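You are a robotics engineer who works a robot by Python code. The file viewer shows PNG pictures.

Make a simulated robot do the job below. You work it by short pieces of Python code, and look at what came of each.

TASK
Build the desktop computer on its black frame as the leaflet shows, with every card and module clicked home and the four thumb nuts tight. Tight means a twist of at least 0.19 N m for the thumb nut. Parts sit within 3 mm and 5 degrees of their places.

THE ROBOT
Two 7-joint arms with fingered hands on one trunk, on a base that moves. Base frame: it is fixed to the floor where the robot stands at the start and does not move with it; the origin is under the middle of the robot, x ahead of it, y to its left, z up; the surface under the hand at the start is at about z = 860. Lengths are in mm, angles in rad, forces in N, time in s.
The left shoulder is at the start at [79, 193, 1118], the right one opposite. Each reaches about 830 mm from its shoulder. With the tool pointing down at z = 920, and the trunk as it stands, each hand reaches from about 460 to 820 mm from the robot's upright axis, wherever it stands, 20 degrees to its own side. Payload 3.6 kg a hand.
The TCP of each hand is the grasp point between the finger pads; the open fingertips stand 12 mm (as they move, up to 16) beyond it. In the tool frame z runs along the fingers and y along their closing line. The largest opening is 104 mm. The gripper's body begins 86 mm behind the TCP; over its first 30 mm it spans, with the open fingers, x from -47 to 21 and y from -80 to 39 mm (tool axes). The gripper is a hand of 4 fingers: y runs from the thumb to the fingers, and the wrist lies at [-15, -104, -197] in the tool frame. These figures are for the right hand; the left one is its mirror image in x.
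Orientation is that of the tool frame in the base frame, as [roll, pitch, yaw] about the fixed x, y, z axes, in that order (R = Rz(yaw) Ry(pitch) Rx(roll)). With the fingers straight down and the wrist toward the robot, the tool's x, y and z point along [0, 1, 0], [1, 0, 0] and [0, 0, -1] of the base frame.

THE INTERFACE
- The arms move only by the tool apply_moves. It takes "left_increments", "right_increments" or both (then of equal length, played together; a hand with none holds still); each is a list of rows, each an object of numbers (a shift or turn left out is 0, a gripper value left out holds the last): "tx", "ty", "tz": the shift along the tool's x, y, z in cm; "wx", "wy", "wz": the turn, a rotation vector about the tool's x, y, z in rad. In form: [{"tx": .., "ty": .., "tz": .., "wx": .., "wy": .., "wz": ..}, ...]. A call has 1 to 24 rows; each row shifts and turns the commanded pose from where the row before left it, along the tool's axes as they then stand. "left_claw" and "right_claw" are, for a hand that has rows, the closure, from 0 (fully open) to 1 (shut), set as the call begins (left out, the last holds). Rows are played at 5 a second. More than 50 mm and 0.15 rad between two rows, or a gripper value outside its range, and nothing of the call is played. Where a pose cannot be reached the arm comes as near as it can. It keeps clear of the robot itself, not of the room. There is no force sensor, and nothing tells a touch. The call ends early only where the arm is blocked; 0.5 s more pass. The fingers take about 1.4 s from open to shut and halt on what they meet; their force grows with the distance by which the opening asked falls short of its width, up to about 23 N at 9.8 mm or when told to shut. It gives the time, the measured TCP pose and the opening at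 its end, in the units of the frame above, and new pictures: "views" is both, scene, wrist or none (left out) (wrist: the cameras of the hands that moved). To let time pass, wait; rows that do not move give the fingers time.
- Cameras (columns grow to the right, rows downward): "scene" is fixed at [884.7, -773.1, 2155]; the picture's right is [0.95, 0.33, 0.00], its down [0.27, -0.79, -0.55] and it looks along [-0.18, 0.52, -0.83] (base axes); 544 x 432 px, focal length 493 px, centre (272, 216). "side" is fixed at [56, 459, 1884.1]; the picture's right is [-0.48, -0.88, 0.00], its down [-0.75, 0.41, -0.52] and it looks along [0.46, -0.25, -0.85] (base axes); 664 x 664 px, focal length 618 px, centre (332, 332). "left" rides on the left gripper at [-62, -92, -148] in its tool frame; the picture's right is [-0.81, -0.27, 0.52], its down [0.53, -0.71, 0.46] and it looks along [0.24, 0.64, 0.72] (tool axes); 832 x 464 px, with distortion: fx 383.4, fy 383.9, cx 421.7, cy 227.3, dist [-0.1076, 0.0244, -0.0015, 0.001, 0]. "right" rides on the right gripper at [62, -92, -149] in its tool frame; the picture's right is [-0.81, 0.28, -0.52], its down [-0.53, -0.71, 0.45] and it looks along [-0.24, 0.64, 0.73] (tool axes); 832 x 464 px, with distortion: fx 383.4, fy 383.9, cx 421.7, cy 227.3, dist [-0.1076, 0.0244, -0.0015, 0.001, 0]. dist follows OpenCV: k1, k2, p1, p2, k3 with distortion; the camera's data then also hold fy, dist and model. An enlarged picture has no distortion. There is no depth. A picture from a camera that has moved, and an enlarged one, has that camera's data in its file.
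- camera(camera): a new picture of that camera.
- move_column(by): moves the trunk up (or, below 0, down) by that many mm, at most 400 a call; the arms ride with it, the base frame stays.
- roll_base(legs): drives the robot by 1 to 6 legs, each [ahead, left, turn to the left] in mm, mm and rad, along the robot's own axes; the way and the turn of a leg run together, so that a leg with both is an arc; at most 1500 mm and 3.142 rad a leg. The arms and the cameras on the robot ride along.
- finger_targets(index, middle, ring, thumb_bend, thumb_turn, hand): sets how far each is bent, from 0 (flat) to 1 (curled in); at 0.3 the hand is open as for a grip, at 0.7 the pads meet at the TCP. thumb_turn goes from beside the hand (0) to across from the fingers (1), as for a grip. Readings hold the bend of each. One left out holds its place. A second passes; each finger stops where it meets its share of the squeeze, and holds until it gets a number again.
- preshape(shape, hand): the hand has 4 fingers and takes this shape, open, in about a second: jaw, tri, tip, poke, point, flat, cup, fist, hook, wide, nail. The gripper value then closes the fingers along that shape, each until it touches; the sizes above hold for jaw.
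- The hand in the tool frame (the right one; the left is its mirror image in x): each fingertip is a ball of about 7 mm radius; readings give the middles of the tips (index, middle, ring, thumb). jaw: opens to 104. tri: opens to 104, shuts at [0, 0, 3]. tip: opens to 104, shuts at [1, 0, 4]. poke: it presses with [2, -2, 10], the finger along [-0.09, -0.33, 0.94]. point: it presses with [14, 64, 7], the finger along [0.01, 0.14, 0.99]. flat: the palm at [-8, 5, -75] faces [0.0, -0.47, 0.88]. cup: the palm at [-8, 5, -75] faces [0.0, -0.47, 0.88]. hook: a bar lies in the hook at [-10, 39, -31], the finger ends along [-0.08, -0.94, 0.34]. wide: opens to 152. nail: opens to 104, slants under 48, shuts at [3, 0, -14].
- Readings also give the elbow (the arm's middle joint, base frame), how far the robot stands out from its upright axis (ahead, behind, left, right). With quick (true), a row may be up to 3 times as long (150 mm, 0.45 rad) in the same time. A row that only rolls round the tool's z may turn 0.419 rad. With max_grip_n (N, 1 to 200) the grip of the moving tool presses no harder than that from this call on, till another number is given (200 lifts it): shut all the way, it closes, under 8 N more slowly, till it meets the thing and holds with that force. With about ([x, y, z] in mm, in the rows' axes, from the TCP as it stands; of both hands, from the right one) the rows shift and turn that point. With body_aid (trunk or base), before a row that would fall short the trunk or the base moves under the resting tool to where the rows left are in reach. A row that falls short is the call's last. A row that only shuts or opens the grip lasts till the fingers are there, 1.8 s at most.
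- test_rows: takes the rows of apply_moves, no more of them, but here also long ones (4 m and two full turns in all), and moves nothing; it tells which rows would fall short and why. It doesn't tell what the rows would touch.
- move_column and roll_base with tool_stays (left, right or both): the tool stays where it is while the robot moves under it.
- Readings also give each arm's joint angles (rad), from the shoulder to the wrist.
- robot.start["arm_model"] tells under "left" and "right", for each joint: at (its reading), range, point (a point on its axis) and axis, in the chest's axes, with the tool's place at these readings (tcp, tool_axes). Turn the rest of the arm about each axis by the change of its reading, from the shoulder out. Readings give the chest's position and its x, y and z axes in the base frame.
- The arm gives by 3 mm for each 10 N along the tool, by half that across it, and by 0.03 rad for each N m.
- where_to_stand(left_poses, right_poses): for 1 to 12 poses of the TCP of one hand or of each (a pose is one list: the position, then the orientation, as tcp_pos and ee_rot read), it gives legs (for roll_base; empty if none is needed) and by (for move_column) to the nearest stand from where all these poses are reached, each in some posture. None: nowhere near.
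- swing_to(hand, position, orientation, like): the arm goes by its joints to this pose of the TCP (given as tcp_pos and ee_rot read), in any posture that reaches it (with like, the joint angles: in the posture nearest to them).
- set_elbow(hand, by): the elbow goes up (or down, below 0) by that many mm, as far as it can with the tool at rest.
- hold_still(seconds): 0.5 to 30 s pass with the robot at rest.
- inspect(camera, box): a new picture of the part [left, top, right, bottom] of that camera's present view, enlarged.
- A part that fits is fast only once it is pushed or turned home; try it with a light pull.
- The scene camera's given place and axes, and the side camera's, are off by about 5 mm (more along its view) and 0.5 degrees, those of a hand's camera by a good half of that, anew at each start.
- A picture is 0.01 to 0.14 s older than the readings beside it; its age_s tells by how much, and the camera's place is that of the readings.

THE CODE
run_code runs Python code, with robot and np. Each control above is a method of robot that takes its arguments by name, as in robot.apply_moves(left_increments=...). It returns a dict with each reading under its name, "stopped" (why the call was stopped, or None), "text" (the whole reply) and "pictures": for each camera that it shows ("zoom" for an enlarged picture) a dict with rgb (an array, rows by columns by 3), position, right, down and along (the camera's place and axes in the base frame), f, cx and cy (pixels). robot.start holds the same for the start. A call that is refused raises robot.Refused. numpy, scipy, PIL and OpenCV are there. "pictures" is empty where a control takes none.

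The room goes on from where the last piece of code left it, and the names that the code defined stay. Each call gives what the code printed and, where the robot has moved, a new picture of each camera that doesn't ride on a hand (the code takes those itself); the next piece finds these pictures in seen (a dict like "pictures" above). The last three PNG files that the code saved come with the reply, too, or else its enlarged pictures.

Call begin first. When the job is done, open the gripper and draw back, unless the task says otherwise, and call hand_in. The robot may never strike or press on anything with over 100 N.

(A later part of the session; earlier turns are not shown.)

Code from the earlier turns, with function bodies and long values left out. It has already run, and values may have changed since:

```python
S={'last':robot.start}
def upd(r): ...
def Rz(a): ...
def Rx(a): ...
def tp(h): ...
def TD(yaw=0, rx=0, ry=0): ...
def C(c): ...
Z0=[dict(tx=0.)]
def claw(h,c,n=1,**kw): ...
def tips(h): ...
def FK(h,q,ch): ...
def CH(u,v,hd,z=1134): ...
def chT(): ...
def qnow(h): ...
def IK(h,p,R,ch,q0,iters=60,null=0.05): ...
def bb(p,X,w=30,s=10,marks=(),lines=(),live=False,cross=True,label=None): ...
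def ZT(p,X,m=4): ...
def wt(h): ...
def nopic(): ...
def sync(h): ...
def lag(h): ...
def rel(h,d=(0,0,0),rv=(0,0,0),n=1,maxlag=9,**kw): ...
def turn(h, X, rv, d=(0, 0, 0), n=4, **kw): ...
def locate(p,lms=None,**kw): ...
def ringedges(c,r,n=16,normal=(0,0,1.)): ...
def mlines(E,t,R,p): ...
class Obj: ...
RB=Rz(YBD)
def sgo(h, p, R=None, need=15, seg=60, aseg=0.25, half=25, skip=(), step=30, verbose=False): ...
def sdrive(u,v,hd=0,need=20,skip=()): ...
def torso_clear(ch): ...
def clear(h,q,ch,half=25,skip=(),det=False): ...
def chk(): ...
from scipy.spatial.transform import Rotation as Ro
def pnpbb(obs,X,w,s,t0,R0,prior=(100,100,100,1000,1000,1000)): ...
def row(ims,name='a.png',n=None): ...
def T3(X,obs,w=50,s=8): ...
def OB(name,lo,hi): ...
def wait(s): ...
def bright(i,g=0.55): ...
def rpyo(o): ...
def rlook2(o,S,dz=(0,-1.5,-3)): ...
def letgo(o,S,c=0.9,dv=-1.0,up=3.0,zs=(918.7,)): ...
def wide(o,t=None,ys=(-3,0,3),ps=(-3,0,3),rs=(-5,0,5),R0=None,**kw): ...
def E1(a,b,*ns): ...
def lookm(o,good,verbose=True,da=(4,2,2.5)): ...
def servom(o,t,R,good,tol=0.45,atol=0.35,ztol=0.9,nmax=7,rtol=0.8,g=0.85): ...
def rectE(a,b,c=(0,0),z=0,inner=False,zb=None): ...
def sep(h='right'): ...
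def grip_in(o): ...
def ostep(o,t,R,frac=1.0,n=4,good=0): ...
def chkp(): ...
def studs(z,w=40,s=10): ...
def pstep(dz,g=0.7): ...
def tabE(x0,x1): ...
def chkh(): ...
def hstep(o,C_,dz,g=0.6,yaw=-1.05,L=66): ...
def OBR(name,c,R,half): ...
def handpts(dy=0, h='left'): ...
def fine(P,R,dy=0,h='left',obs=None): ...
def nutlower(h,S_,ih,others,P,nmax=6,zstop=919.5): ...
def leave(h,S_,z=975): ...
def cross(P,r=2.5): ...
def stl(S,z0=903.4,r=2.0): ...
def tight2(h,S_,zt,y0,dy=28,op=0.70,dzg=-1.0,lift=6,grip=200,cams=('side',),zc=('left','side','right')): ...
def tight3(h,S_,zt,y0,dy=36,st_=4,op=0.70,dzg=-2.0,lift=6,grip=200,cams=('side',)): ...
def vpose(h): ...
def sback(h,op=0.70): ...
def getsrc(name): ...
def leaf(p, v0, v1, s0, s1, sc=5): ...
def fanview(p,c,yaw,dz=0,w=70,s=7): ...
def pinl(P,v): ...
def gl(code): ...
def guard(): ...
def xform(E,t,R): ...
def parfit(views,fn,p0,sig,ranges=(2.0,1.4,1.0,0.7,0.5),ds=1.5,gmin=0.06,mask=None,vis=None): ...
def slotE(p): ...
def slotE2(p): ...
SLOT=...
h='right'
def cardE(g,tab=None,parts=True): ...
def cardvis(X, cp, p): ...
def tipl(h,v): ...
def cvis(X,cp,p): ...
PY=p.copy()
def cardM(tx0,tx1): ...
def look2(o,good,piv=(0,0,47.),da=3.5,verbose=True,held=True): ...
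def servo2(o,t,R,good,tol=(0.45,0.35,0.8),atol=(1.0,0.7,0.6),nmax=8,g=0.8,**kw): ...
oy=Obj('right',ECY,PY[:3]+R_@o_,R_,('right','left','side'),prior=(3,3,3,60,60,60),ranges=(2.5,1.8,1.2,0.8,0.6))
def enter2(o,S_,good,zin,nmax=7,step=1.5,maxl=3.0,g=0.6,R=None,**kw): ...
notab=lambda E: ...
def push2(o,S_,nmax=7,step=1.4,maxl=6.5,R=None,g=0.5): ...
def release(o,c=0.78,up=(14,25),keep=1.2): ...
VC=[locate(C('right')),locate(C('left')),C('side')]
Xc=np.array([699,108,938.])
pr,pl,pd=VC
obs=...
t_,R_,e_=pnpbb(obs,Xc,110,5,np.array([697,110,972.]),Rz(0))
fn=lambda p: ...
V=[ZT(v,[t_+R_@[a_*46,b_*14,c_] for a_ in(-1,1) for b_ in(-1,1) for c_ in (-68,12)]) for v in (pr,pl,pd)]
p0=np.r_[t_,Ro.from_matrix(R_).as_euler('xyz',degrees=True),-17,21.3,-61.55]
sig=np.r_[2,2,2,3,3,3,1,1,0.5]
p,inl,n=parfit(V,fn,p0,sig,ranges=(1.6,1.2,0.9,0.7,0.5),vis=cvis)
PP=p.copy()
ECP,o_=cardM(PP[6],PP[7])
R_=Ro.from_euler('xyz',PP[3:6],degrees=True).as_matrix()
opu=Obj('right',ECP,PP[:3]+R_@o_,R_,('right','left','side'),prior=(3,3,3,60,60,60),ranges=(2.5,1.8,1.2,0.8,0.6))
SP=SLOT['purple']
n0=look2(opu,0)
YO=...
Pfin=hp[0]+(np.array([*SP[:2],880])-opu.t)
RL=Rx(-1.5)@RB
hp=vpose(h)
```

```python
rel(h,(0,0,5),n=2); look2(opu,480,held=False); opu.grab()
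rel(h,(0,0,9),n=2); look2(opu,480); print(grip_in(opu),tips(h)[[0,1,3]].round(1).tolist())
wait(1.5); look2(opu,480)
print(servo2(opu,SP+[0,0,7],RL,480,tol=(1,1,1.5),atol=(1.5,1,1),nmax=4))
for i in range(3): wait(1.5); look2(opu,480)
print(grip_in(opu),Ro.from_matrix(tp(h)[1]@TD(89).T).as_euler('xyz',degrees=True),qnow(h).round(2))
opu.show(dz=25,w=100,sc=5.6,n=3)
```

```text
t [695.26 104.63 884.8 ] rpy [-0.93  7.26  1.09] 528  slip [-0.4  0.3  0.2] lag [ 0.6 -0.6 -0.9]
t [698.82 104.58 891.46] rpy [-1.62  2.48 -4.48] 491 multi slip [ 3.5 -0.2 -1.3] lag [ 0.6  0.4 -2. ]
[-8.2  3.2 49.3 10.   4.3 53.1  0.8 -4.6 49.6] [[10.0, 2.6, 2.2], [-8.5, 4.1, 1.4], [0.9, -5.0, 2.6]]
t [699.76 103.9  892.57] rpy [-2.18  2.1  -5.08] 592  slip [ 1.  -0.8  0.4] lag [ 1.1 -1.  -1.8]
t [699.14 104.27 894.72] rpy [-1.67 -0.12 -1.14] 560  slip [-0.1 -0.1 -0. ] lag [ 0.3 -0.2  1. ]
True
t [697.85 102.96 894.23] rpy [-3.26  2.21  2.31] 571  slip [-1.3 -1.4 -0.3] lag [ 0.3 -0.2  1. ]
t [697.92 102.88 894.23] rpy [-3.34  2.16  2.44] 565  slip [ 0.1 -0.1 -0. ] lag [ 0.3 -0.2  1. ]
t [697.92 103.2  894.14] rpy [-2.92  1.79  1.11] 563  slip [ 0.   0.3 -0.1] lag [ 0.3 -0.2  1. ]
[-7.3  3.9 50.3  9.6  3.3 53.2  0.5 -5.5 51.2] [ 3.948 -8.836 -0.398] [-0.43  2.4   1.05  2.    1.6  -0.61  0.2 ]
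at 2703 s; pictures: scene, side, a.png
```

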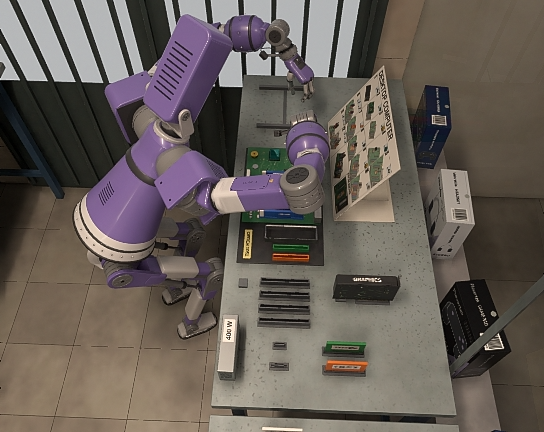

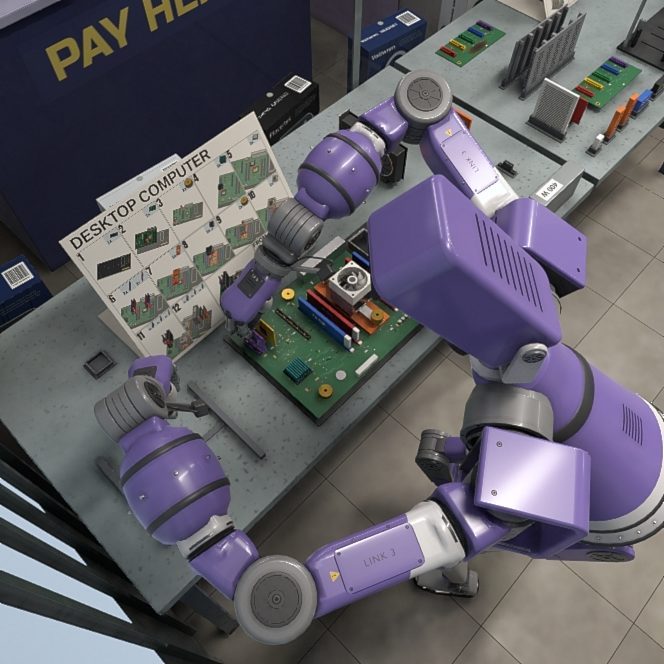

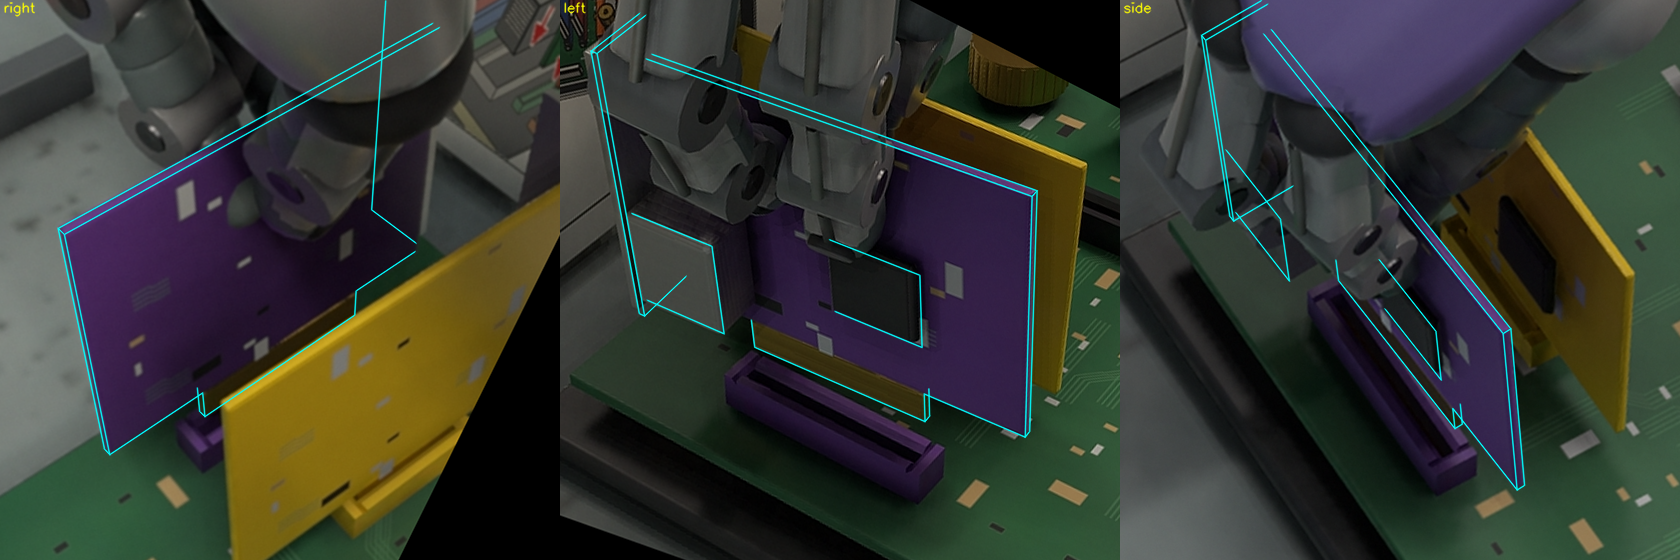

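```python
r=upd(robot.apply_moves(right_increments=Z0*3,max_grip_n=5)); print(r['text'][:1500])
for i in range(6): wait(1.0); look2(opu,480); print('    ',tips(h)[[0,1,3]].round(1).tolist(),S['last']['right_width'])
nopic()
```

```text
clock: 2704.0
left_tcp_pos: [557.5, 485.6, 966.5]
left_ee_rot: [3.138, 0.0, 1.28]
left_width: 30.9
left_shape: tri
left_bend: [0.58, 0.58, 0.95, 0.58, 1.0]
left_fingertips: [[-8.8, 21.8, 3.6], [9.4, 23.0, 4.5], [24.6, -7.9, -55.0], [0.0, -24.2, 3.1]]
left_joint angles: [2.206, 0.737, -1.398, 1.449, 1.843, -1.187, -0.431]
left_elbow: [185.0, 469.6, 1104.1]
right_tcp_pos: [632.5, 316.4, 948.3]
right_ee_rot: [3.07, 0.153, -2.852]
right_width: 0.2
right_shape: tri
right_bend: [0.7, 0.71, 1.0, 0.7, 1.0]
right_fingertips: [[9.3, 2.0, 3.6], [-9.3, 4.0, 3.3], [-24.6, -4.7, -65.0], [-0.3, -5.3, 2.4]]
right_joint angles: [-0.431, 2.396, 1.051, 2.004, 1.6, -0.609, 0.202]
right_elbow: [730.1, -71.8, 1204.2]
right joints allow a turn about the tool's z of: [1.047, -1.047]
trunk travel left (down, up): [-315.0, 222.0]
robot x, y, heading: [243.0, -34.6, 0.833]
stands out: [652.0, 281.0, 452.0, 459.0]
chest position: [286.0, 15.8, 1095.9]
chest axes: [[0.5623, 0.6161, -0.5515], [-0.7386, 0.6741, 0.0], [0.3718, 0.4073, 0.8342]]
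t [700.16 103.01 893.61] rpy [-2.84 -0.8   0.84] 557  slip [ 2.2 -0.2 -0.5] lag [ 0.3 -0.2  1. ]
     [[9.3, 2.0, 3.6], [-9.9, 3.7, 2.9], [-0.3, -5.3, 2.4]] 0.2
t [700.19 103.   893.62] rpy [-2.84 -0.85  0.82] 551  slip [ 0. -0.  0.] lag [ 0.3 -0.2  1. ]
     [[9.3, 2.0, 3.6], [-9.9, 3.7, 2.9], [-0.3, -5.3, 2.4]] 0.2
t [698.42 101.78 893.29] rpy [-4.32  1.7   3.02] 556  slip [-1.8 -1.2 -0.3] lag [ 0.3 -0.2  1. ]
     [[8.7, 2.4, 3.7], [-9.0, 4.6, 4.5], [-0.3, -5.3, 2.4]] 0.2
t [699.37 102.33 893.31] rpy [-3.66  0.44  2.48] 575  slip [0.9 0.5 0. ] lag [ 0.3 -0.2  0.9]
     [[8.7, 2.4, 3.7], [-9.0, 4.6, 4.5], [-0.3, -5.3, 2.4]] 0.2
t [699.39 102.33 893.32] rpy [-3.65  0.44  2.47] 567  slip [ 0. -0. -0.] lag [ 0.3 -0.2  1. ]
     [[8.7, 2.4, 3.7], [-9.0, 4.6, 4.5], [-0.3, -5.3, 2.4]] 0.2
t [699.37 102.33 893.31] rpy [-3.67  0.45  2.49] 564  slip [-0.  0. -0.] lag [ 0.3 -0.2  1. ]
     [[8.7, 2.4, 3.7], [-9.0, 4.6, 4.5], [-0.3, -5.3, 2.4]] 0.2
at 2710 s; pictures: scene, side
```

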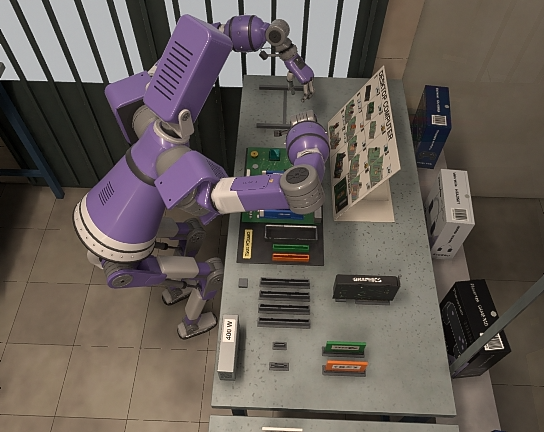

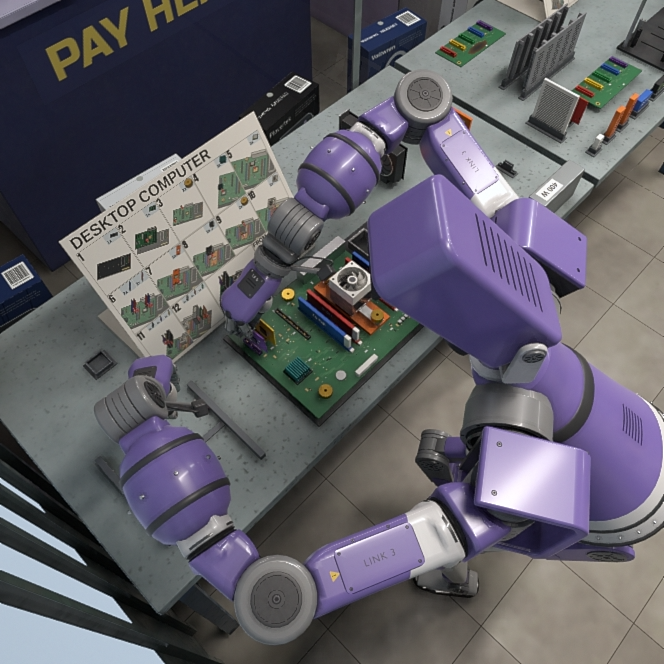

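```python
def tryenter(o,S_,R,good,ntry=4,zin=2.0):
    for k in range(ntry):
        ok=servo2(o,S_+[0,0,1.9],R,good,tol=(0.55,0.5,0.8),atol=(1.5,1.0,1.0),nmax=6)
        if not ok: print('not centred'); continue
        sync(o.h); e=S_[:2]-o.t[:2]
        o.move(np.r_[0.7*e,S_[2]-zin-0.5-o.t[2]],n=2); look2(o,good)
        e=S_[:2]-o.t[:2]; a=rpyo(o)
        if np.abs(e).max()<1.0 and abs(a[1])<2.0 and o.t[2]<S_[2]-0.8: print('entered'); return True
        print('back out',e); o.move(np.r_[0,0,S_[2]+3.5-o.t[2]],n=2); look2(o,good)
    return False
ok=tryenter(opu,SP,RL,470,ntry=3); print(ok,grip_in(opu))
opu.show(dz=15,w=80,sc=7,n=3)
```

```text
t [698.27 104.41 888.38] rpy [-1.3  -0.41 -0.38] 561  slip [-0.3  0.2  0.1] lag [ 1.4  0.1 -0.8]
t [698.92 104.29 884.58] rpy [-1.78  0.86 -0.8 ] 511  slip [-0.8 -0.1  0. ] lag [-0.4 -1.  -0.2]
entered
True [-8.   2.3 48.3  9.7  1.7 52.9 -0.5 -5.  49.7]
at 2712 s; pictures: scene, side, a.png
```

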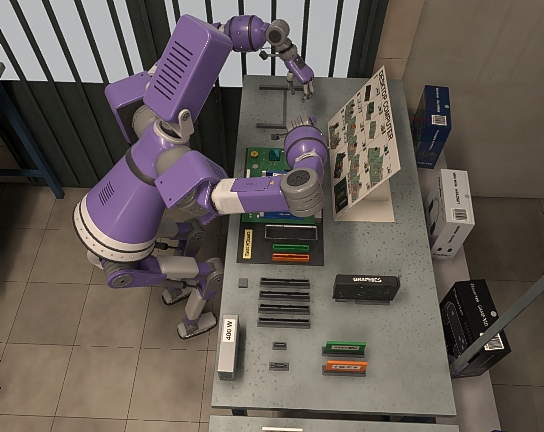

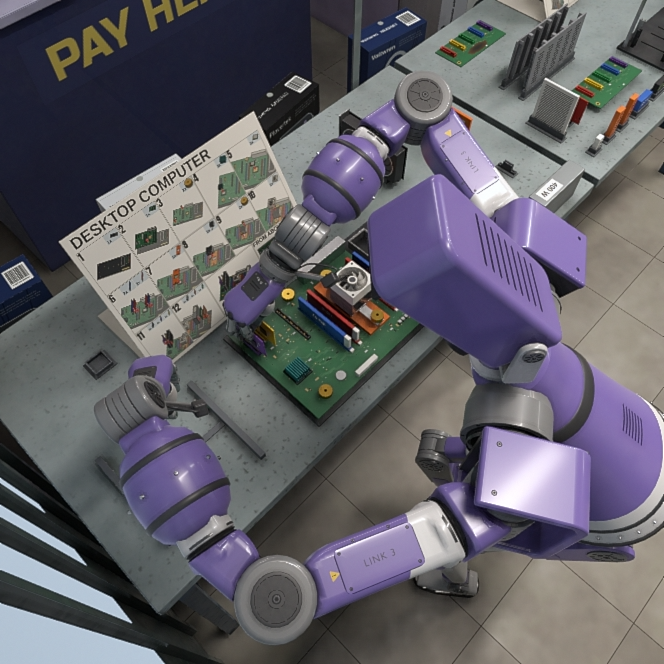

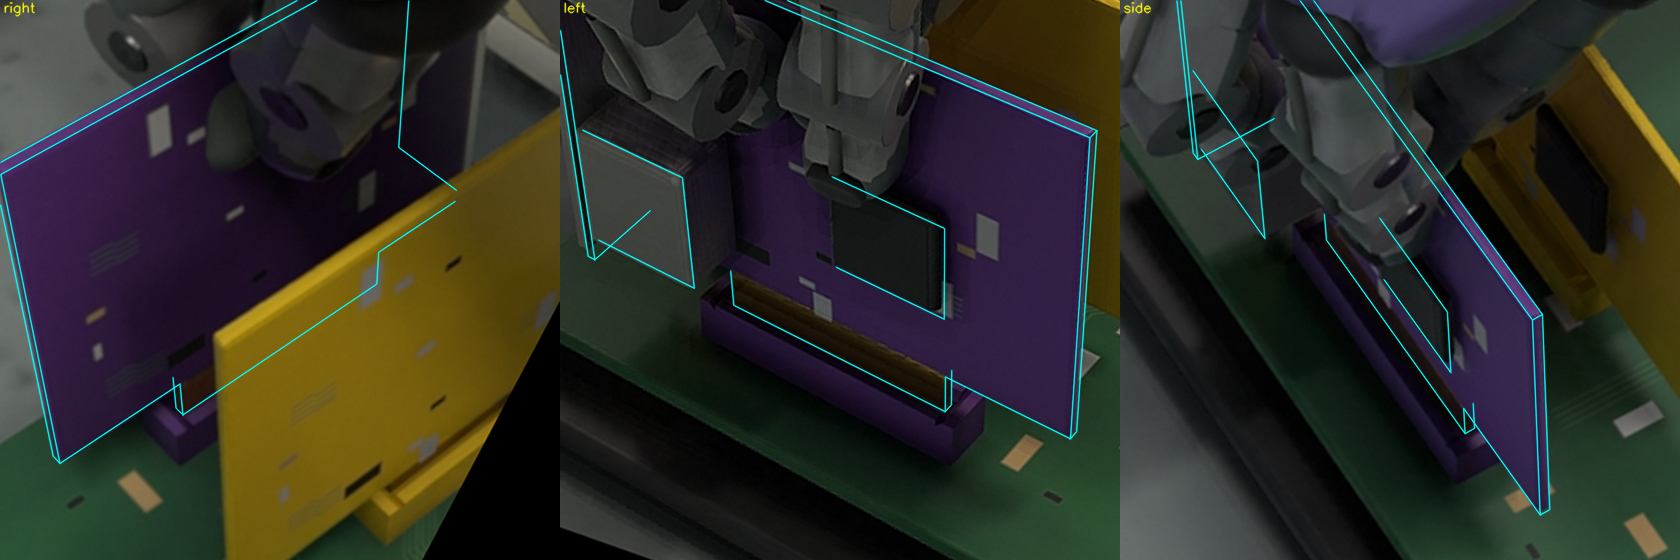

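```python
opu.E=notab(ECP)
upd(robot.apply_moves(right_increments=Z0*1,max_grip_n=13))
for i in range(9):
    push2(opu,SP,nmax=1,R=Rx(-1.0)@RB); hp=vpose(h); print('      clear',fine(hp[0],hp[1],-18,'right',obs=YO))
    if lag(h)[2]>4.8: break
opu.show(dz=15,w=80,sc=7,n=3)
```

```text
t [698.51 104.9  883.8 ] rpy [-1.45 -1.45 -1.1 ] 452  slip [-0.4  0.6 -0.8] lag [-1.4  1.1 -0.4]
      grip [-6.6  3.4 47.6  9.7  3.3 51.3  0.6 -2.5 49.5]
      clear (4.2, 'ypcb')
t [697.93 104.77 881.98] rpy [-1.24  1.27 -1.31] 448  slip [-0.6 -0.1 -1.8] lag [-0.3  0.6  0.2]
      grip [-6.7  2.9 48.3 10.3  3.  53.3  0.4 -3.  50.5]
      clear (2.9, 'ypcb')
t [698.83 104.98 880.98] rpy [-0.34 -0.49 -0.7 ] 459  slip [ 0.9  0.2 -1. ] lag [-2.3 -0.3 -0.1]
      grip [-7.9  2.2 47.7  7.9  2.3 51.4  0.1 -4.4 49.5]
      clear (1.6, 'ypcb')
t [698.2  104.64 880.03] rpy [-0.68 -0.25 -1.35] 486  slip [-0.6 -0.3 -0.9] lag [ 0.2 -1.1  1.3]
      grip [-4.9  1.5 48.6 10.9  1.7 52.3  3.2 -5.2 50.4]
      clear (1.4, 'ypcb')
t [698.13 104.59 879.91] rpy [-0.65 -0.04 -1.53] 501  slip [-0.1 -0.  -0.1] lag [-0.3 -1.   2.6]
      grip [-5.2  1.5 48.6 10.6  1.8 52.3  3.  -5.1 50.4]
      clear (1.6, 'ypcb')
t [698.55 104.63 880.12] rpy [ 0.16 -0.1  -1.52] 489  slip [0.4 0.  0.2] lag [-0.3 -1.5  4. ]
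      grip [-5.1  0.9 49.8 10.7  2.  52.1  3.1 -4.8 50.3]
      clear (1.3, 'ypcb')
t [698.57 104.66 880.1 ] rpy [ 0.24 -0.06 -1.47] 481  slip [ 0.  0. -0.] lag [-0.7 -1.3  5. ]
      grip [-5.4  0.8 48.1 11.2  0.2 51.3  2.8 -4.4 50. ]
      clear (1.5, 'ypcb')
at 2717 s; pictures: scene, side, a.png
```

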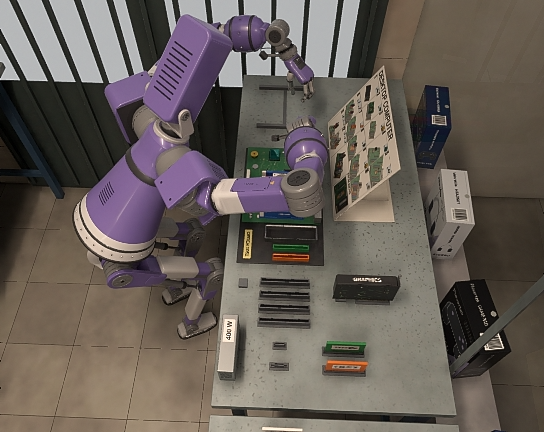

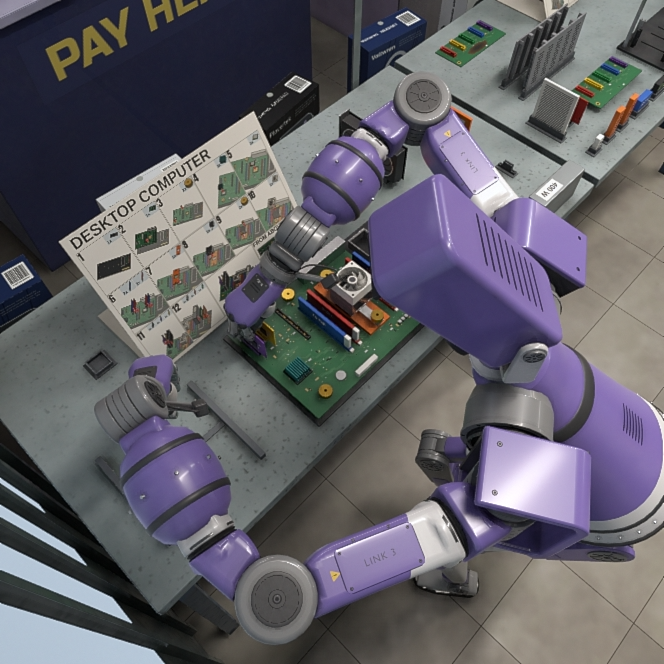

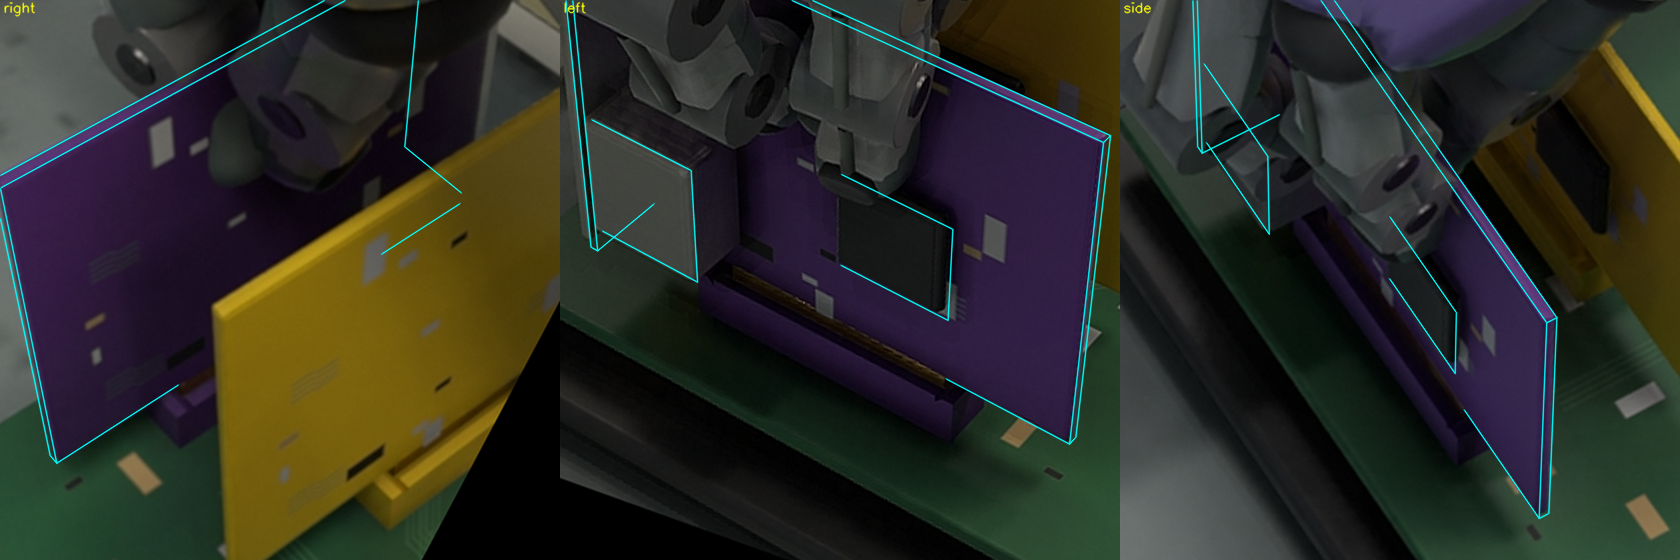

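```python
L_=lag(h); rel(h,(0.5*L_[0],0.5*L_[1],L_[2]-1.8),n=2,maxlag=13); look2(opu,0,held=False)
for i in range(4):
    Xp_=wt(h)[[0,1,3]].mean(0); turn(h,Xp_,(np.radians(-3),0,0),n=2); look2(opu,0,held=False); hp=vpose(h)
    print('     ',grip_in(opu),fine(hp[0],hp[1],-14,'right',obs=YO))
nopic()
```

```text
t [698.55 104.68 880.13] rpy [ 0.26 -0.11 -1.47] 461  slip [-0.  0.  0.] lag [-0.2 -0.8  2. ]
t [698.64 104.6  880.16] rpy [ 0.17 -0.15 -1.47] 430  slip [ 0.1 -0.1  0. ] lag [-0.2 -0.6  2.2]
      [-5.3  0.8 48.4 11.2  0.4 51.5  2.9 -4.3 50.5] (0.2, 'ypcb')
t [698.96 104.38 880.1 ] rpy [ 0.11 -0.14 -1.76] 497  slip [ 0.3 -0.2 -0.1] lag [-1.6  0.8  0.8]
      [-7.1  2.1 46.9  9.5  2.  50.2  1.2 -2.8 49.4] (1.6, 'ypcb')
t [699.   104.38 880.11] rpy [ 0.16 -0.21 -1.8 ] 501  slip [ 0. -0.  0.] lag [-1.6  0.8  0.9]
      [-8.3  2.5 47.2  9.9  4.1 50.2  0.5 -4.  49.4] (3.3, 'ypcb')
t [699.   104.36 880.15] rpy [ 0.08 -0.15 -1.79] 499  slip [-0. -0.  0.] lag [-1.4  0.9  1.2]
      [-7.6  3.2 46.9 10.   4.2 50.4  0.7 -3.9 49.9] (4.6, 'ypcb')
at 2720 s; pictures: scene, side
```

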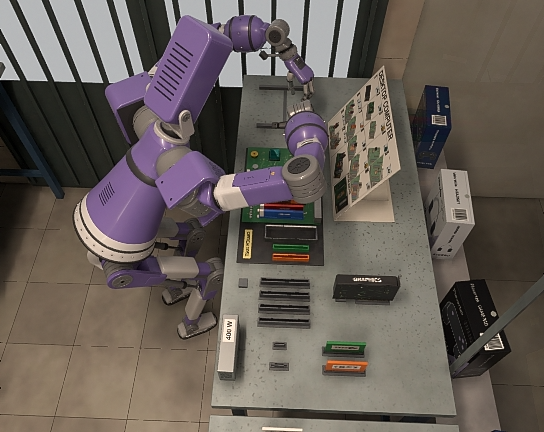

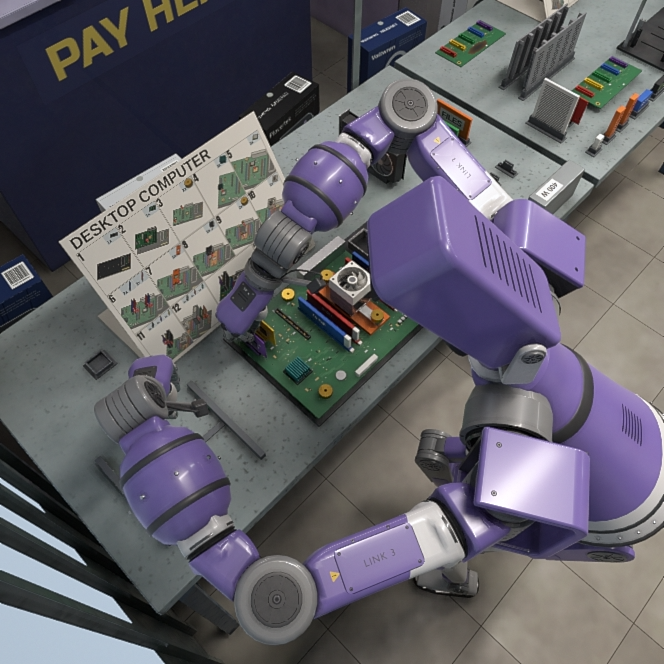

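```python
claw(h,0.93,n=3); sync(h); look2(opu,0,held=False); print(grip_in(opu),S['last']['right_width'])
for u_ in (6,8,12,20): rel(h,(0,0,u_),n=2); look2(opu,0,held=False)
claw(h,0.7)
sgo(h,np.array([700,60,1020.]),TD(85),skip=('ycard','board'))
look2(opu,0,held=False); look2(oy,0,held=False)
opu.show(dz=25,w=110,sc=5,n=3)
```

```text
t [698.89 104.44 880.02] rpy [ 0.13 -0.04 -1.63] 470  slip [-0.1  0.1 -0.1] lag [0. 0. 0.]
[-6.5 12.8 46.4 10.8 12.1 49.2  1.1 -9.8 50.9] 7.8
t [698.93 104.44 880.1 ] rpy [ 0.13 -0.12 -1.65] 478  slip [0.  0.  0.1] lag [-0.8  0.8 -2.2]
t [698.96 104.42 880.13] rpy [ 0.14 -0.12 -1.76] 534  slip [ 0. -0.  0.] lag [ 0.2 -1.2 -0.8]
t [699.03 104.41 880.16] rpy [ 0.17 -0.22 -1.77] 559  slip [ 0.1 -0.   0. ] lag [1.  0.1 0. ]
t [698.96 104.4  880.15] rpy [ 0.16 -0.16 -1.77] 638  slip [-0.1 -0.  -0. ] lag [-0.1  0.3 -1.6]
t [698.94 104.45 880.17] rpy [ 0.2  -0.13 -1.77] 709  slip [-0.  0.  0.] lag [0. 0. 0.]
t [705.43  75.55 880.25] rpy [ 0.21 -0.12 -1.18] 609  slip [-0.   0.3  0.1] lag [0. 0. 0.]
at 2728 s; pictures: scene, side, a.png
```

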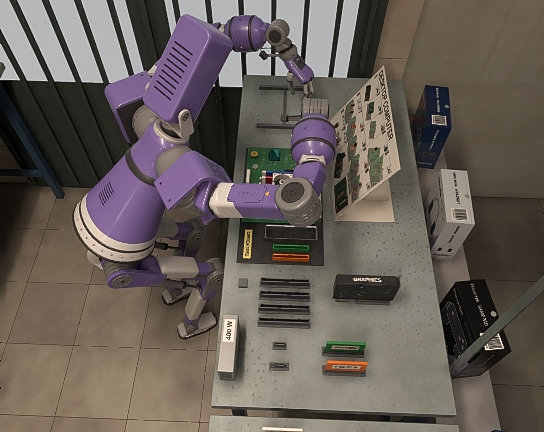

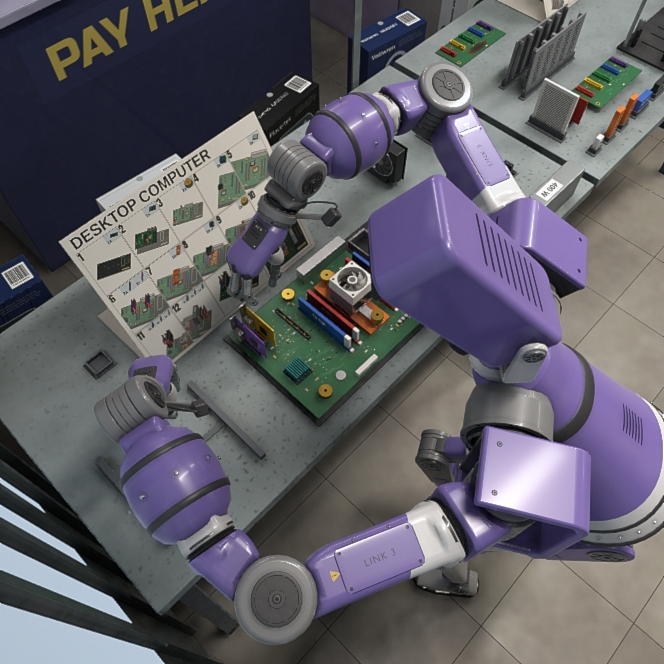

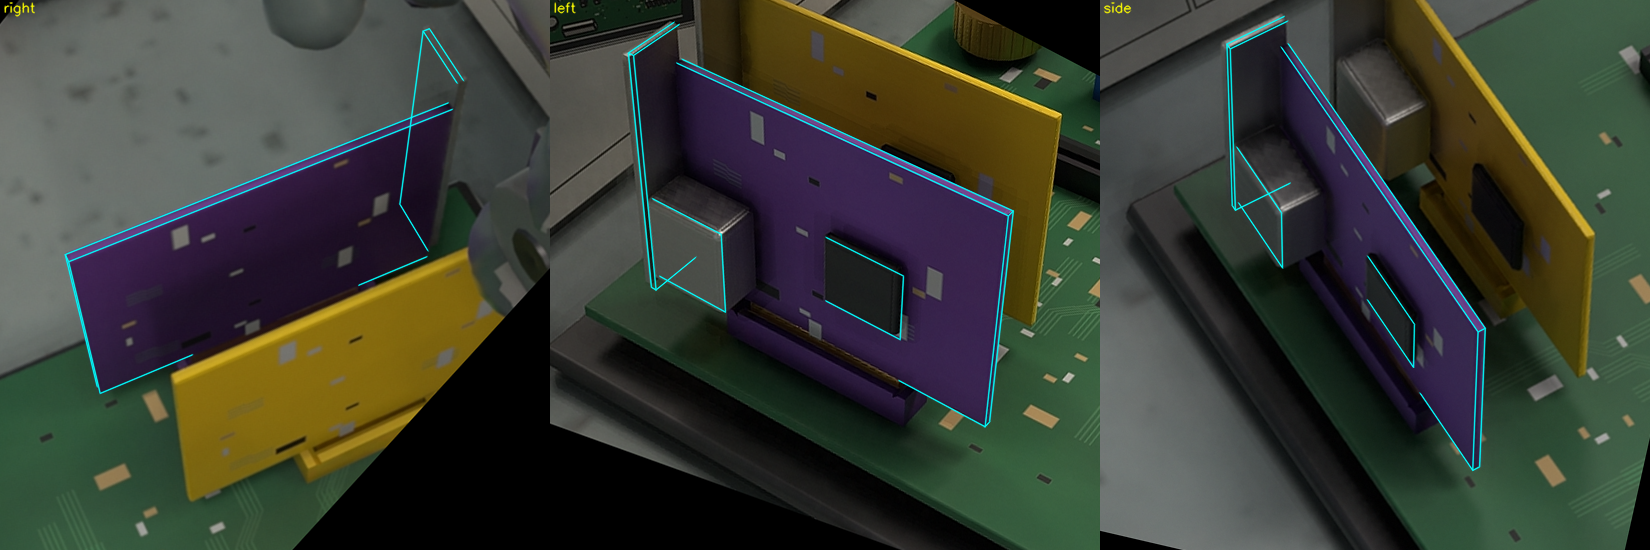

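```python
OB('ycard',(658,73,879),(744,118,950))
sgo('left',np.array([600,300,1030.]),TD(-10)); sgo('left',np.array([450,305,1060.]),TD(16))
sgo(h,np.array([665,-20,1075.]),TD(80))
sdrive(225,-175,8)
sgo(h,np.array([680,-470,1100.]),TD(70))
q0=qnow(h); print(q0.round(2)); p_,R_=tp(h)
qf=q0.copy(); qf[0]+=np.pi; qf[1]=np.pi-qf[1]; qf[2]-=np.pi
q1,e_,m_,_=IK(h,p_,R_,chT(),qf,60); print(q1.round(2),e_,m_)
for f in np.linspace(0,1,9):
    q=q0+(q1-q0)*f; print(FK(h,q,chT())[0].round(0),FK(h,q,chT())[2][3].round(0),round(clear(h,q,chT())))
nopic()
```

```text
base (array([ 222.98 , -175.179]), np.float64(8.184171237478623)) None
[-0.1   1.72  1.28  1.66  2.22 -1.65 -0.64]
[ 2.31  1.4  -1.03  1.66  2.13 -1.74 -0.58] 7.222999571155214e-13 0.264295240481625
[ 681. -471. 1100.] [ 430. -648. 1136.] 130
[ 673. -492. 1101.] [ 414. -653. 1132.] 130
[ 666. -507. 1097.] [ 403. -657. 1123.] 125
[ 663. -515. 1091.] [ 398. -660. 1110.] 115
[ 664. -514. 1085.] [ 402. -660. 1099.] 103
[ 667. -507. 1082.] [ 411. -658. 1091.] 92
[ 673. -495. 1083.] [ 424. -654. 1089.] 87
[ 678. -482. 1088.] [ 438. -650. 1096.] 89
[ 682. -471. 1099.] [ 449. -645. 1110.] 102
at 2741 s; pictures: scene, side
```

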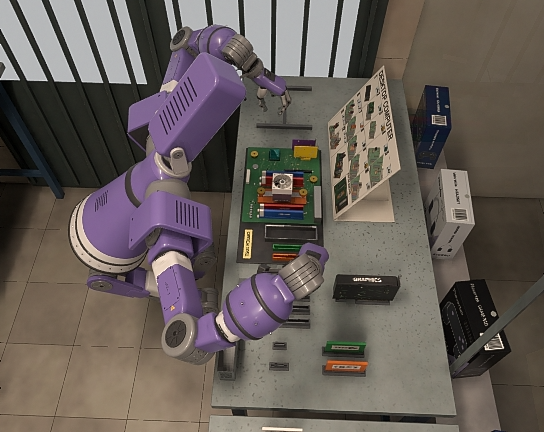

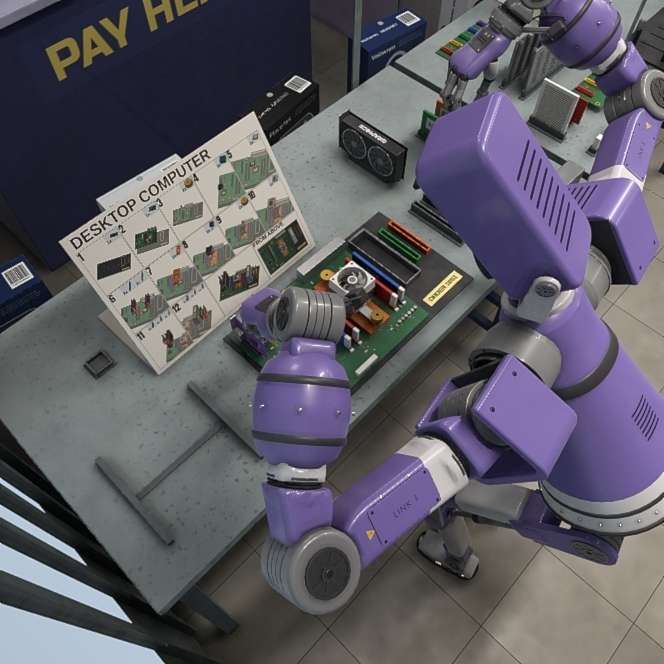

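```python
print(getsrc('tp')); print(getsrc('eul'))
L_=S['last']
r=upd(robot.swing_to(hand='right',position=list(L_['right_tcp_pos']),orientation=list(L_['right_ee_rot']),like=[float(a) for a in q1])); sync(h)
print(r['stopped'],qnow(h).round(2),tp(h)[0])
sgo(h,np.array([800,-560,1060.]),TD(35))
VG=[locate(C('right')),C('side'),C('scene')]; print(VG[0]['nLM'],qnow(h).round(2))
Xg=np.array([860,-415,915.])
row([bright(bb(v,Xg,230,2.55,live=True,cross=False),0.6) for v in VG],'a.png')
```

```text
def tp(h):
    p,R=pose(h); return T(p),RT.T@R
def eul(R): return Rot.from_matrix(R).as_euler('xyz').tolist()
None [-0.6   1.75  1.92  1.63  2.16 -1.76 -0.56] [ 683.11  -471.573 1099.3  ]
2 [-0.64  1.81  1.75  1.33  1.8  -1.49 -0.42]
at 2748 s; pictures: scene, side, a.png
```

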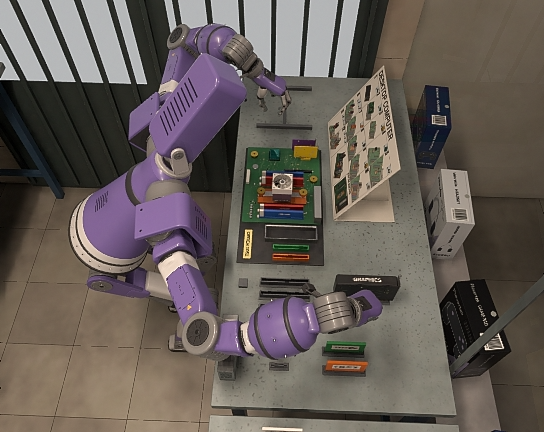

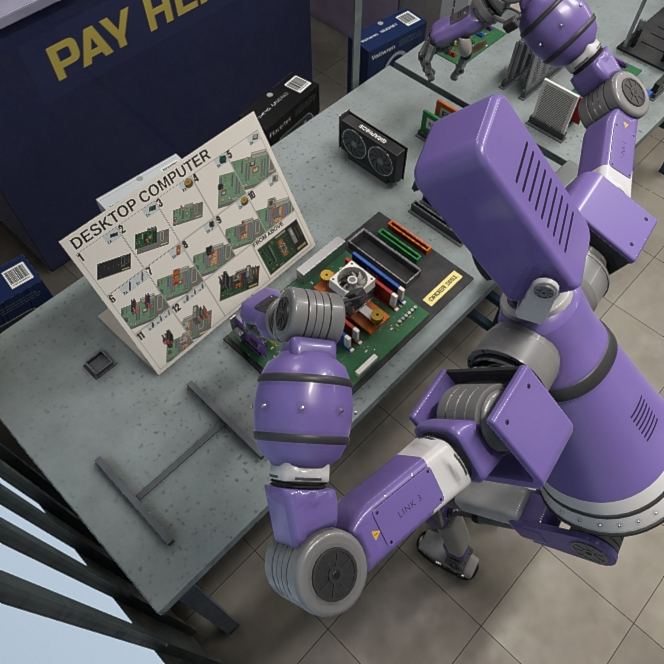

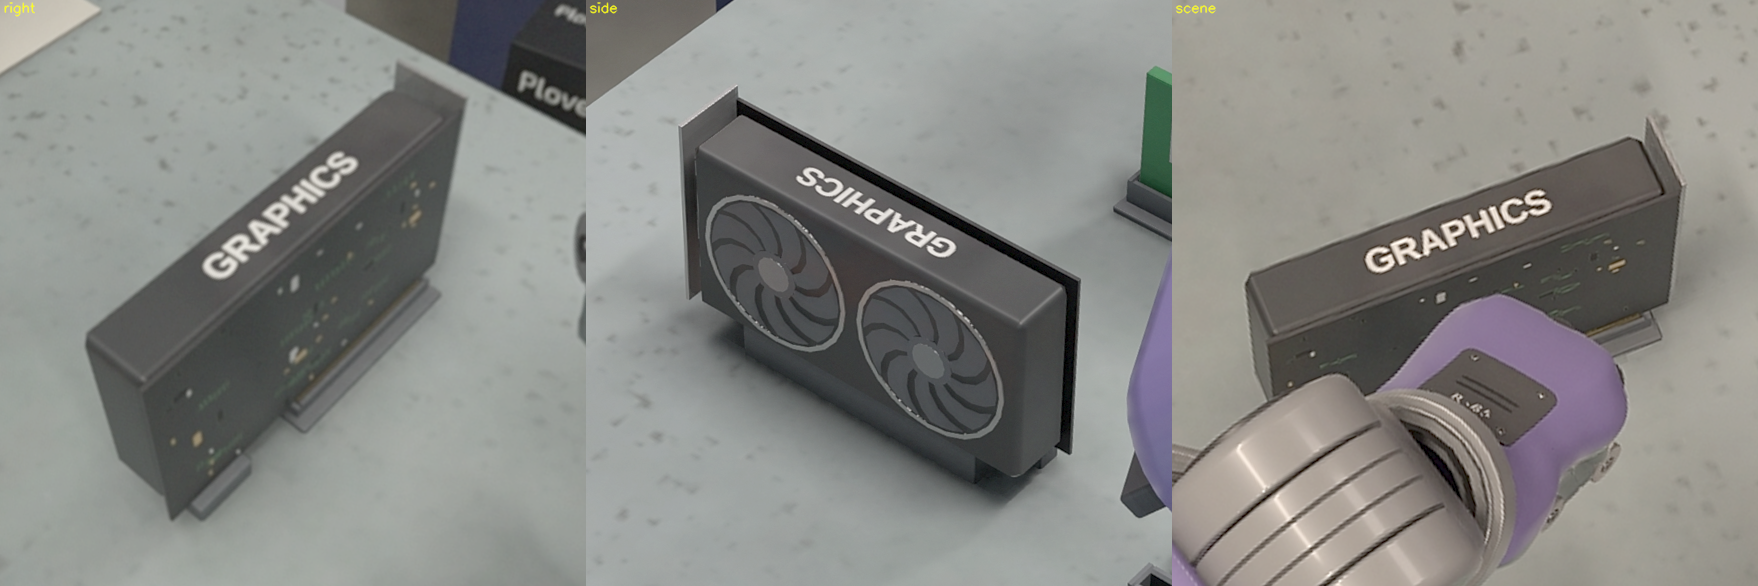

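```python
pr,pd,ps=VG
for nm,a_,b_ in (('pcb near top',(140,388),(494,279)),('pcb near bot',(172,519),(485,453)),('br top v-',(466,100),(151,87)),('br top v+',(397,63),(94,126)),('shroud near top v+',(87,340),(436,328)),('shroud near bot v+',(119,459),(431,477))):
    P_,e_=T3(Xg,[(pr,a_),(pd,b_)],230,2.55); print(nm,P_.round(1),e_)
for nm,a_,b_ in (('pcb near top',(96,339),(494,279)),('br top v-',(514,187),(151,87)),('br top v+',(476,118),(94,126)),('shroud near top v+',(77,273),(436,328)),('shroud far top v+',(463,139),(113,152))):
    P_,e_=T3(Xg,[(ps,a_),(pd,b_)],230,2.55); print('scene',nm,P_.round(1),e_)
nopic()
```

```text
pcb near top [ 773.5 -426.9  962.7] [0.01, 0.01]
pcb near bot [ 773.7 -427.5  870.1] [0.28, 0.28]
br top v- [ 944.3 -430.7  966.4] [0.05, 0.05]
br top v+ [ 945.1 -397.5  967. ] [0.52, 0.52]
shroud near top v+ [ 777.7 -397.1  956.6] [0.33, 0.33]
shroud near bot v+ [ 776.9 -397.1  878.2] [1.02, 1.02]
scene pcb near top [ 774.1 -426.7  962.9] [0.67, 0.67]
scene br top v- [ 944.7 -430.8  966.3] [0.25, 0.25]
scene br top v+ [ 944.7 -397.5  967.4] [0.67, 0.67]
scene shroud near top v+ [ 778.2 -395.7  958.2] [0.99, 0.99]
scene shroud far top v+ [ 938.1 -399.3  957.1] [0.35, 0.35]
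at 2748 s; pictures: none, as the robot has not moved
```

```python
def gpuE(g,tab=None):
    L,H,sx0,sx1,sz0,sz1,sy,bz1,bz0,by0,by1,c1,c2,cz,r=g; t=0.8
    E=[E1((-L/2,-t,0),(L/2,-t,0),(0,-1,0),(0,0,1)),E1((-L/2,t,0),(L/2,t,0),(0,1,0)),E1((-L/2,-t,0),(-L/2,-t,-H),(0,-1,0),(-1,0,0))]
    if tab is None: E+=[E1((-L/2,-t,-H),(-20,-t,-H),(0,-1,0))]
    else:
        x0,x1,zb=tab
        E+=[E1((-L/2,-t,-H),(x0,-t,-H),(0,-1,0)),E1((x1,-t,-H),(L/2,-t,-H),(0,-1,0)),E1((x0,-t,zb),(x1,-t,zb),(0,-1,0)),E1((x0,-t,zb),(x0,-t,-H),(0,-1,0),(-1,0,0)),E1((x1,-t,zb),(x1,-t,-H),(0,-1,0))]
    E+=[E1((sx0,sy,sz0),(sx1,sy,sz0),(0,1,0)),E1((sx0,sy,sz0),(sx0,sy,sz1),(0,-1,0)),E1((sx0,sy,sz1),(sx1,sy,sz1),(0,-1,0)),E1((sx0,6,sz0),(sx0,sy,sz0),(-1,0,0))]
    x=L/2+0.5
    E+=[E1((x,by0,bz1),(x,by1,bz1),(0,0,1)),E1((x,by1,bz0),(x,by1,bz1),(0,1,0)),E1((x,by0,bz0),(x,by0,bz1),(0,-1,0))]
    for c in (c1,c2): E+=ringedges((c,sy+0.3,cz),r,20,normal=(0,1.,0))
    return E
g0=np.array([170.2,92.7,-82.5,80.5,-86,-5,31,4,-90,-2,31.5,-42,39,-45.5,36.5])
fn=lambda p: xform(gpuE(p[4:]),p[:3],Rz(p[3]))
V=[ZT(v,[Xg+[a_*95,b_*25,c_] for a_ in(-1,1) for b_ in(-1,1) for c_ in (-55,60)]) for v in VG[:2]]
p0=np.r_[858.7,-428.3,962.7,-0.95,g0]; sig=np.r_[1,1,1,1,1,1,2,2,2,2,1,1,2,1,1,2,2,2,2]
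p,inl,n=parfit(V,fn,p0,sig,ranges=(3,2,1.4,1,0.7,0.5),ds=2); print(p.round(2),inl,n); PG=p.copy()
row([bright(bb(v,Xg,200,4.2,lines=mlines(fn(p),np.zeros(3),np.eye(3),v),cross=False),0.6) for v in V],'a.png')
```

```text
[ 858.59 -427.55  962.79   -0.86  170.28   92.74  -82.13   80.5   -84.08   -5.73   31.01    4.32  -90.     -1.76   31.29  -38.97   39.22  -46.18   36.41] 821 848
at 2748 s; pictures: a.png
```

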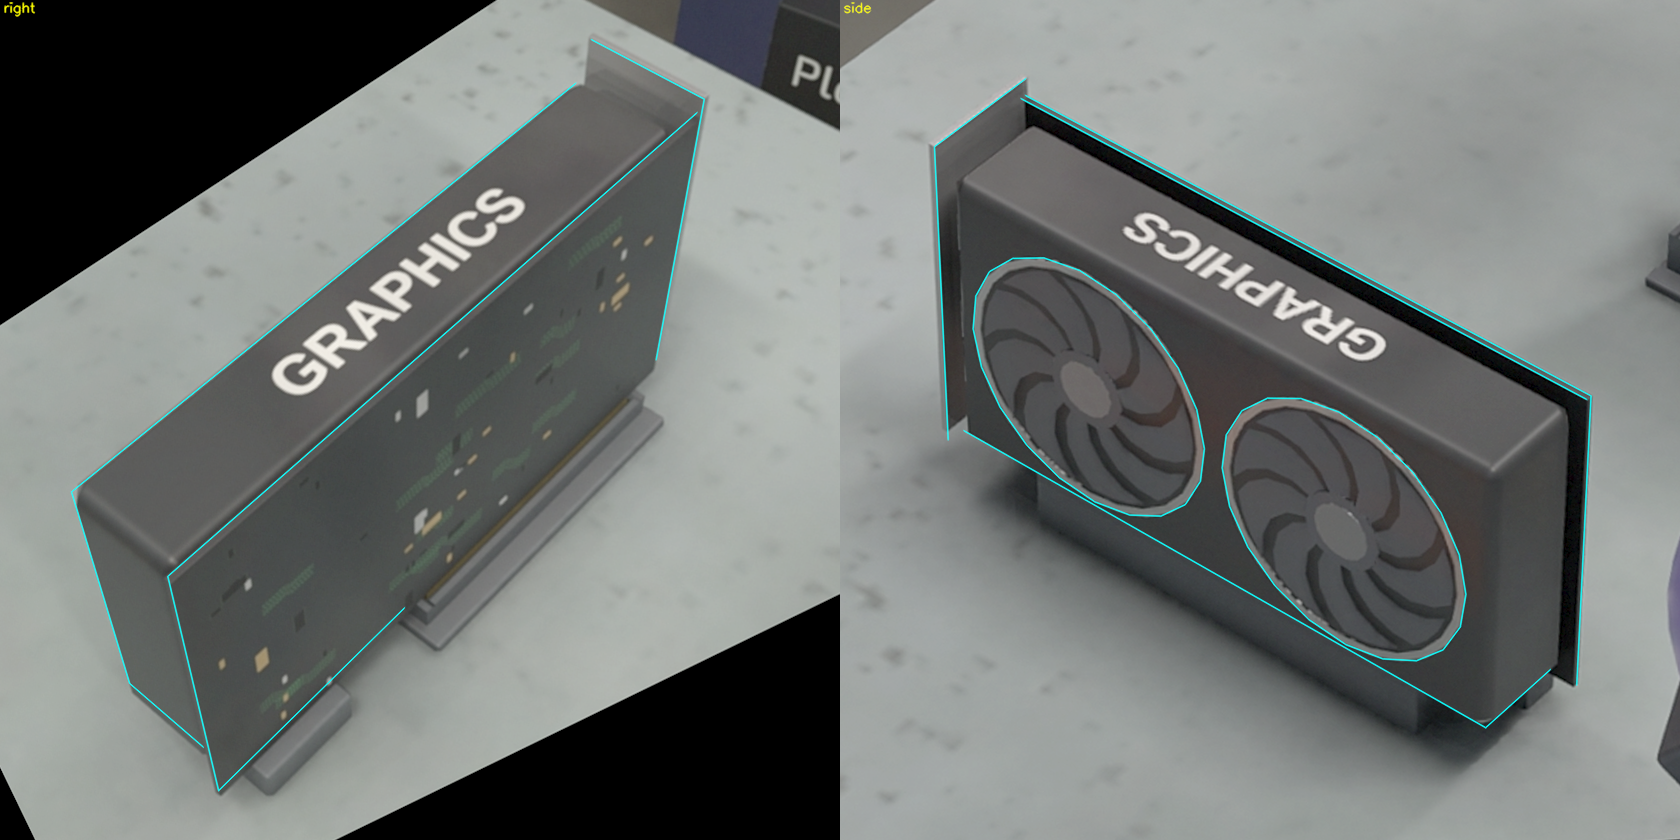

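```python
q0=qnow(h)
for (u,v,hd) in ((223,-175,30),(240,-150,30),(250,-120,25),(260,-150,30),(220,-108,30),(280,-160,30),(250,-140,35)):
    ch=CH(u,v,hd,1100); out=[]
    for P in ((870.6,-412.6,946),(870,-412,1040),(662,33,1110),(662,33,963)):
        q,e_,m,_=IK('right',np.array(P,float),TD(89),ch,q0,70); out.append((round(e_),round(float(m),2),q[[0,1,3,5]].round(2).tolist(),round(clear('right',q,ch,25,('board','ycard','gpu')))))
    print((u,v,hd),out,torso_clear(ch))
nopic()
```

```text
(223, -175, 30) [(0, 0.46, [-0.39, 1.67, 1.13, -1.55], 95), (0, 0.24, [-0.25, 1.78, 1.0, -1.76], 130), (0, 0.14, [-0.4, 2.43, 1.79, -1.15], 157), (0, 0.2, [-0.55, 2.36, 2.03, -0.82], 49)] 184.0
(240, -150, 30) [(0, 0.4, [-0.33, 1.6, 1.16, -1.61], 92), (0, 0.19, [-0.17, 1.71, 1.03, -1.82], 127), (0, 0.22, [-0.36, 2.35, 1.9, -1.15], 157), (0, 0.28, [-0.5, 2.29, 2.14, -0.81], 49)] 168.0
(250, -120, 25) [(0, 0.41, [-0.41, 1.7, 1.1, -1.6], 95), (0, 0.2, [-0.24, 1.81, 0.96, -1.8], 143), (0, 0.19, [-0.37, 2.37, 1.93, -1.14], 157), (0, 0.25, [-0.51, 2.32, 2.18, -0.81], 49)] 159.0
(260, -150, 30) [(0, 0.38, [-0.32, 1.51, 1.28, -1.63], 76), (0, 0.16, [-0.19, 1.63, 1.16, -1.84], 109), (0, 0.21, [-0.34, 2.35, 1.96, -1.14], 157), (0, 0.27, [-0.49, 2.3, 2.2, -0.81], 49)] 148.0
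(220, -108, 30) [(0, 0.31, [-0.42, 1.71, 0.84, -1.69], 95), (0, 0.11, [-0.22, 1.85, 0.65, -1.9], 150), (0, 0.34, [-0.35, 2.22, 1.92, -1.2], 157), (0, 0.34, [-0.45, 2.15, 2.17, -0.83], 49)] 187.0
(280, -160, 30) [(0, 0.38, [-0.33, 1.44, 1.41, -1.63], 64), (0, 0.17, [-0.25, 1.56, 1.31, -1.84], 93), (0, 0.17, [-0.33, 2.39, 1.99, -1.12], 157), (0, 0.22, [-0.5, 2.35, 2.24, -0.82], 49)] 129.0
(250, -140, 35) [(0, 0.28, [-0.38, 1.42, 1.2, -1.73], 69), (0, 0.04, [-0.24, 1.56, 1.07, -1.96], 104), (0, 0.36, [-0.3, 2.2, 2.01, -1.19], 157), (0, 0.25, [-0.41, 2.13, 2.26, -0.84], 49)] 156.0
at 2748 s; pictures: none, as the robot has not moved
```

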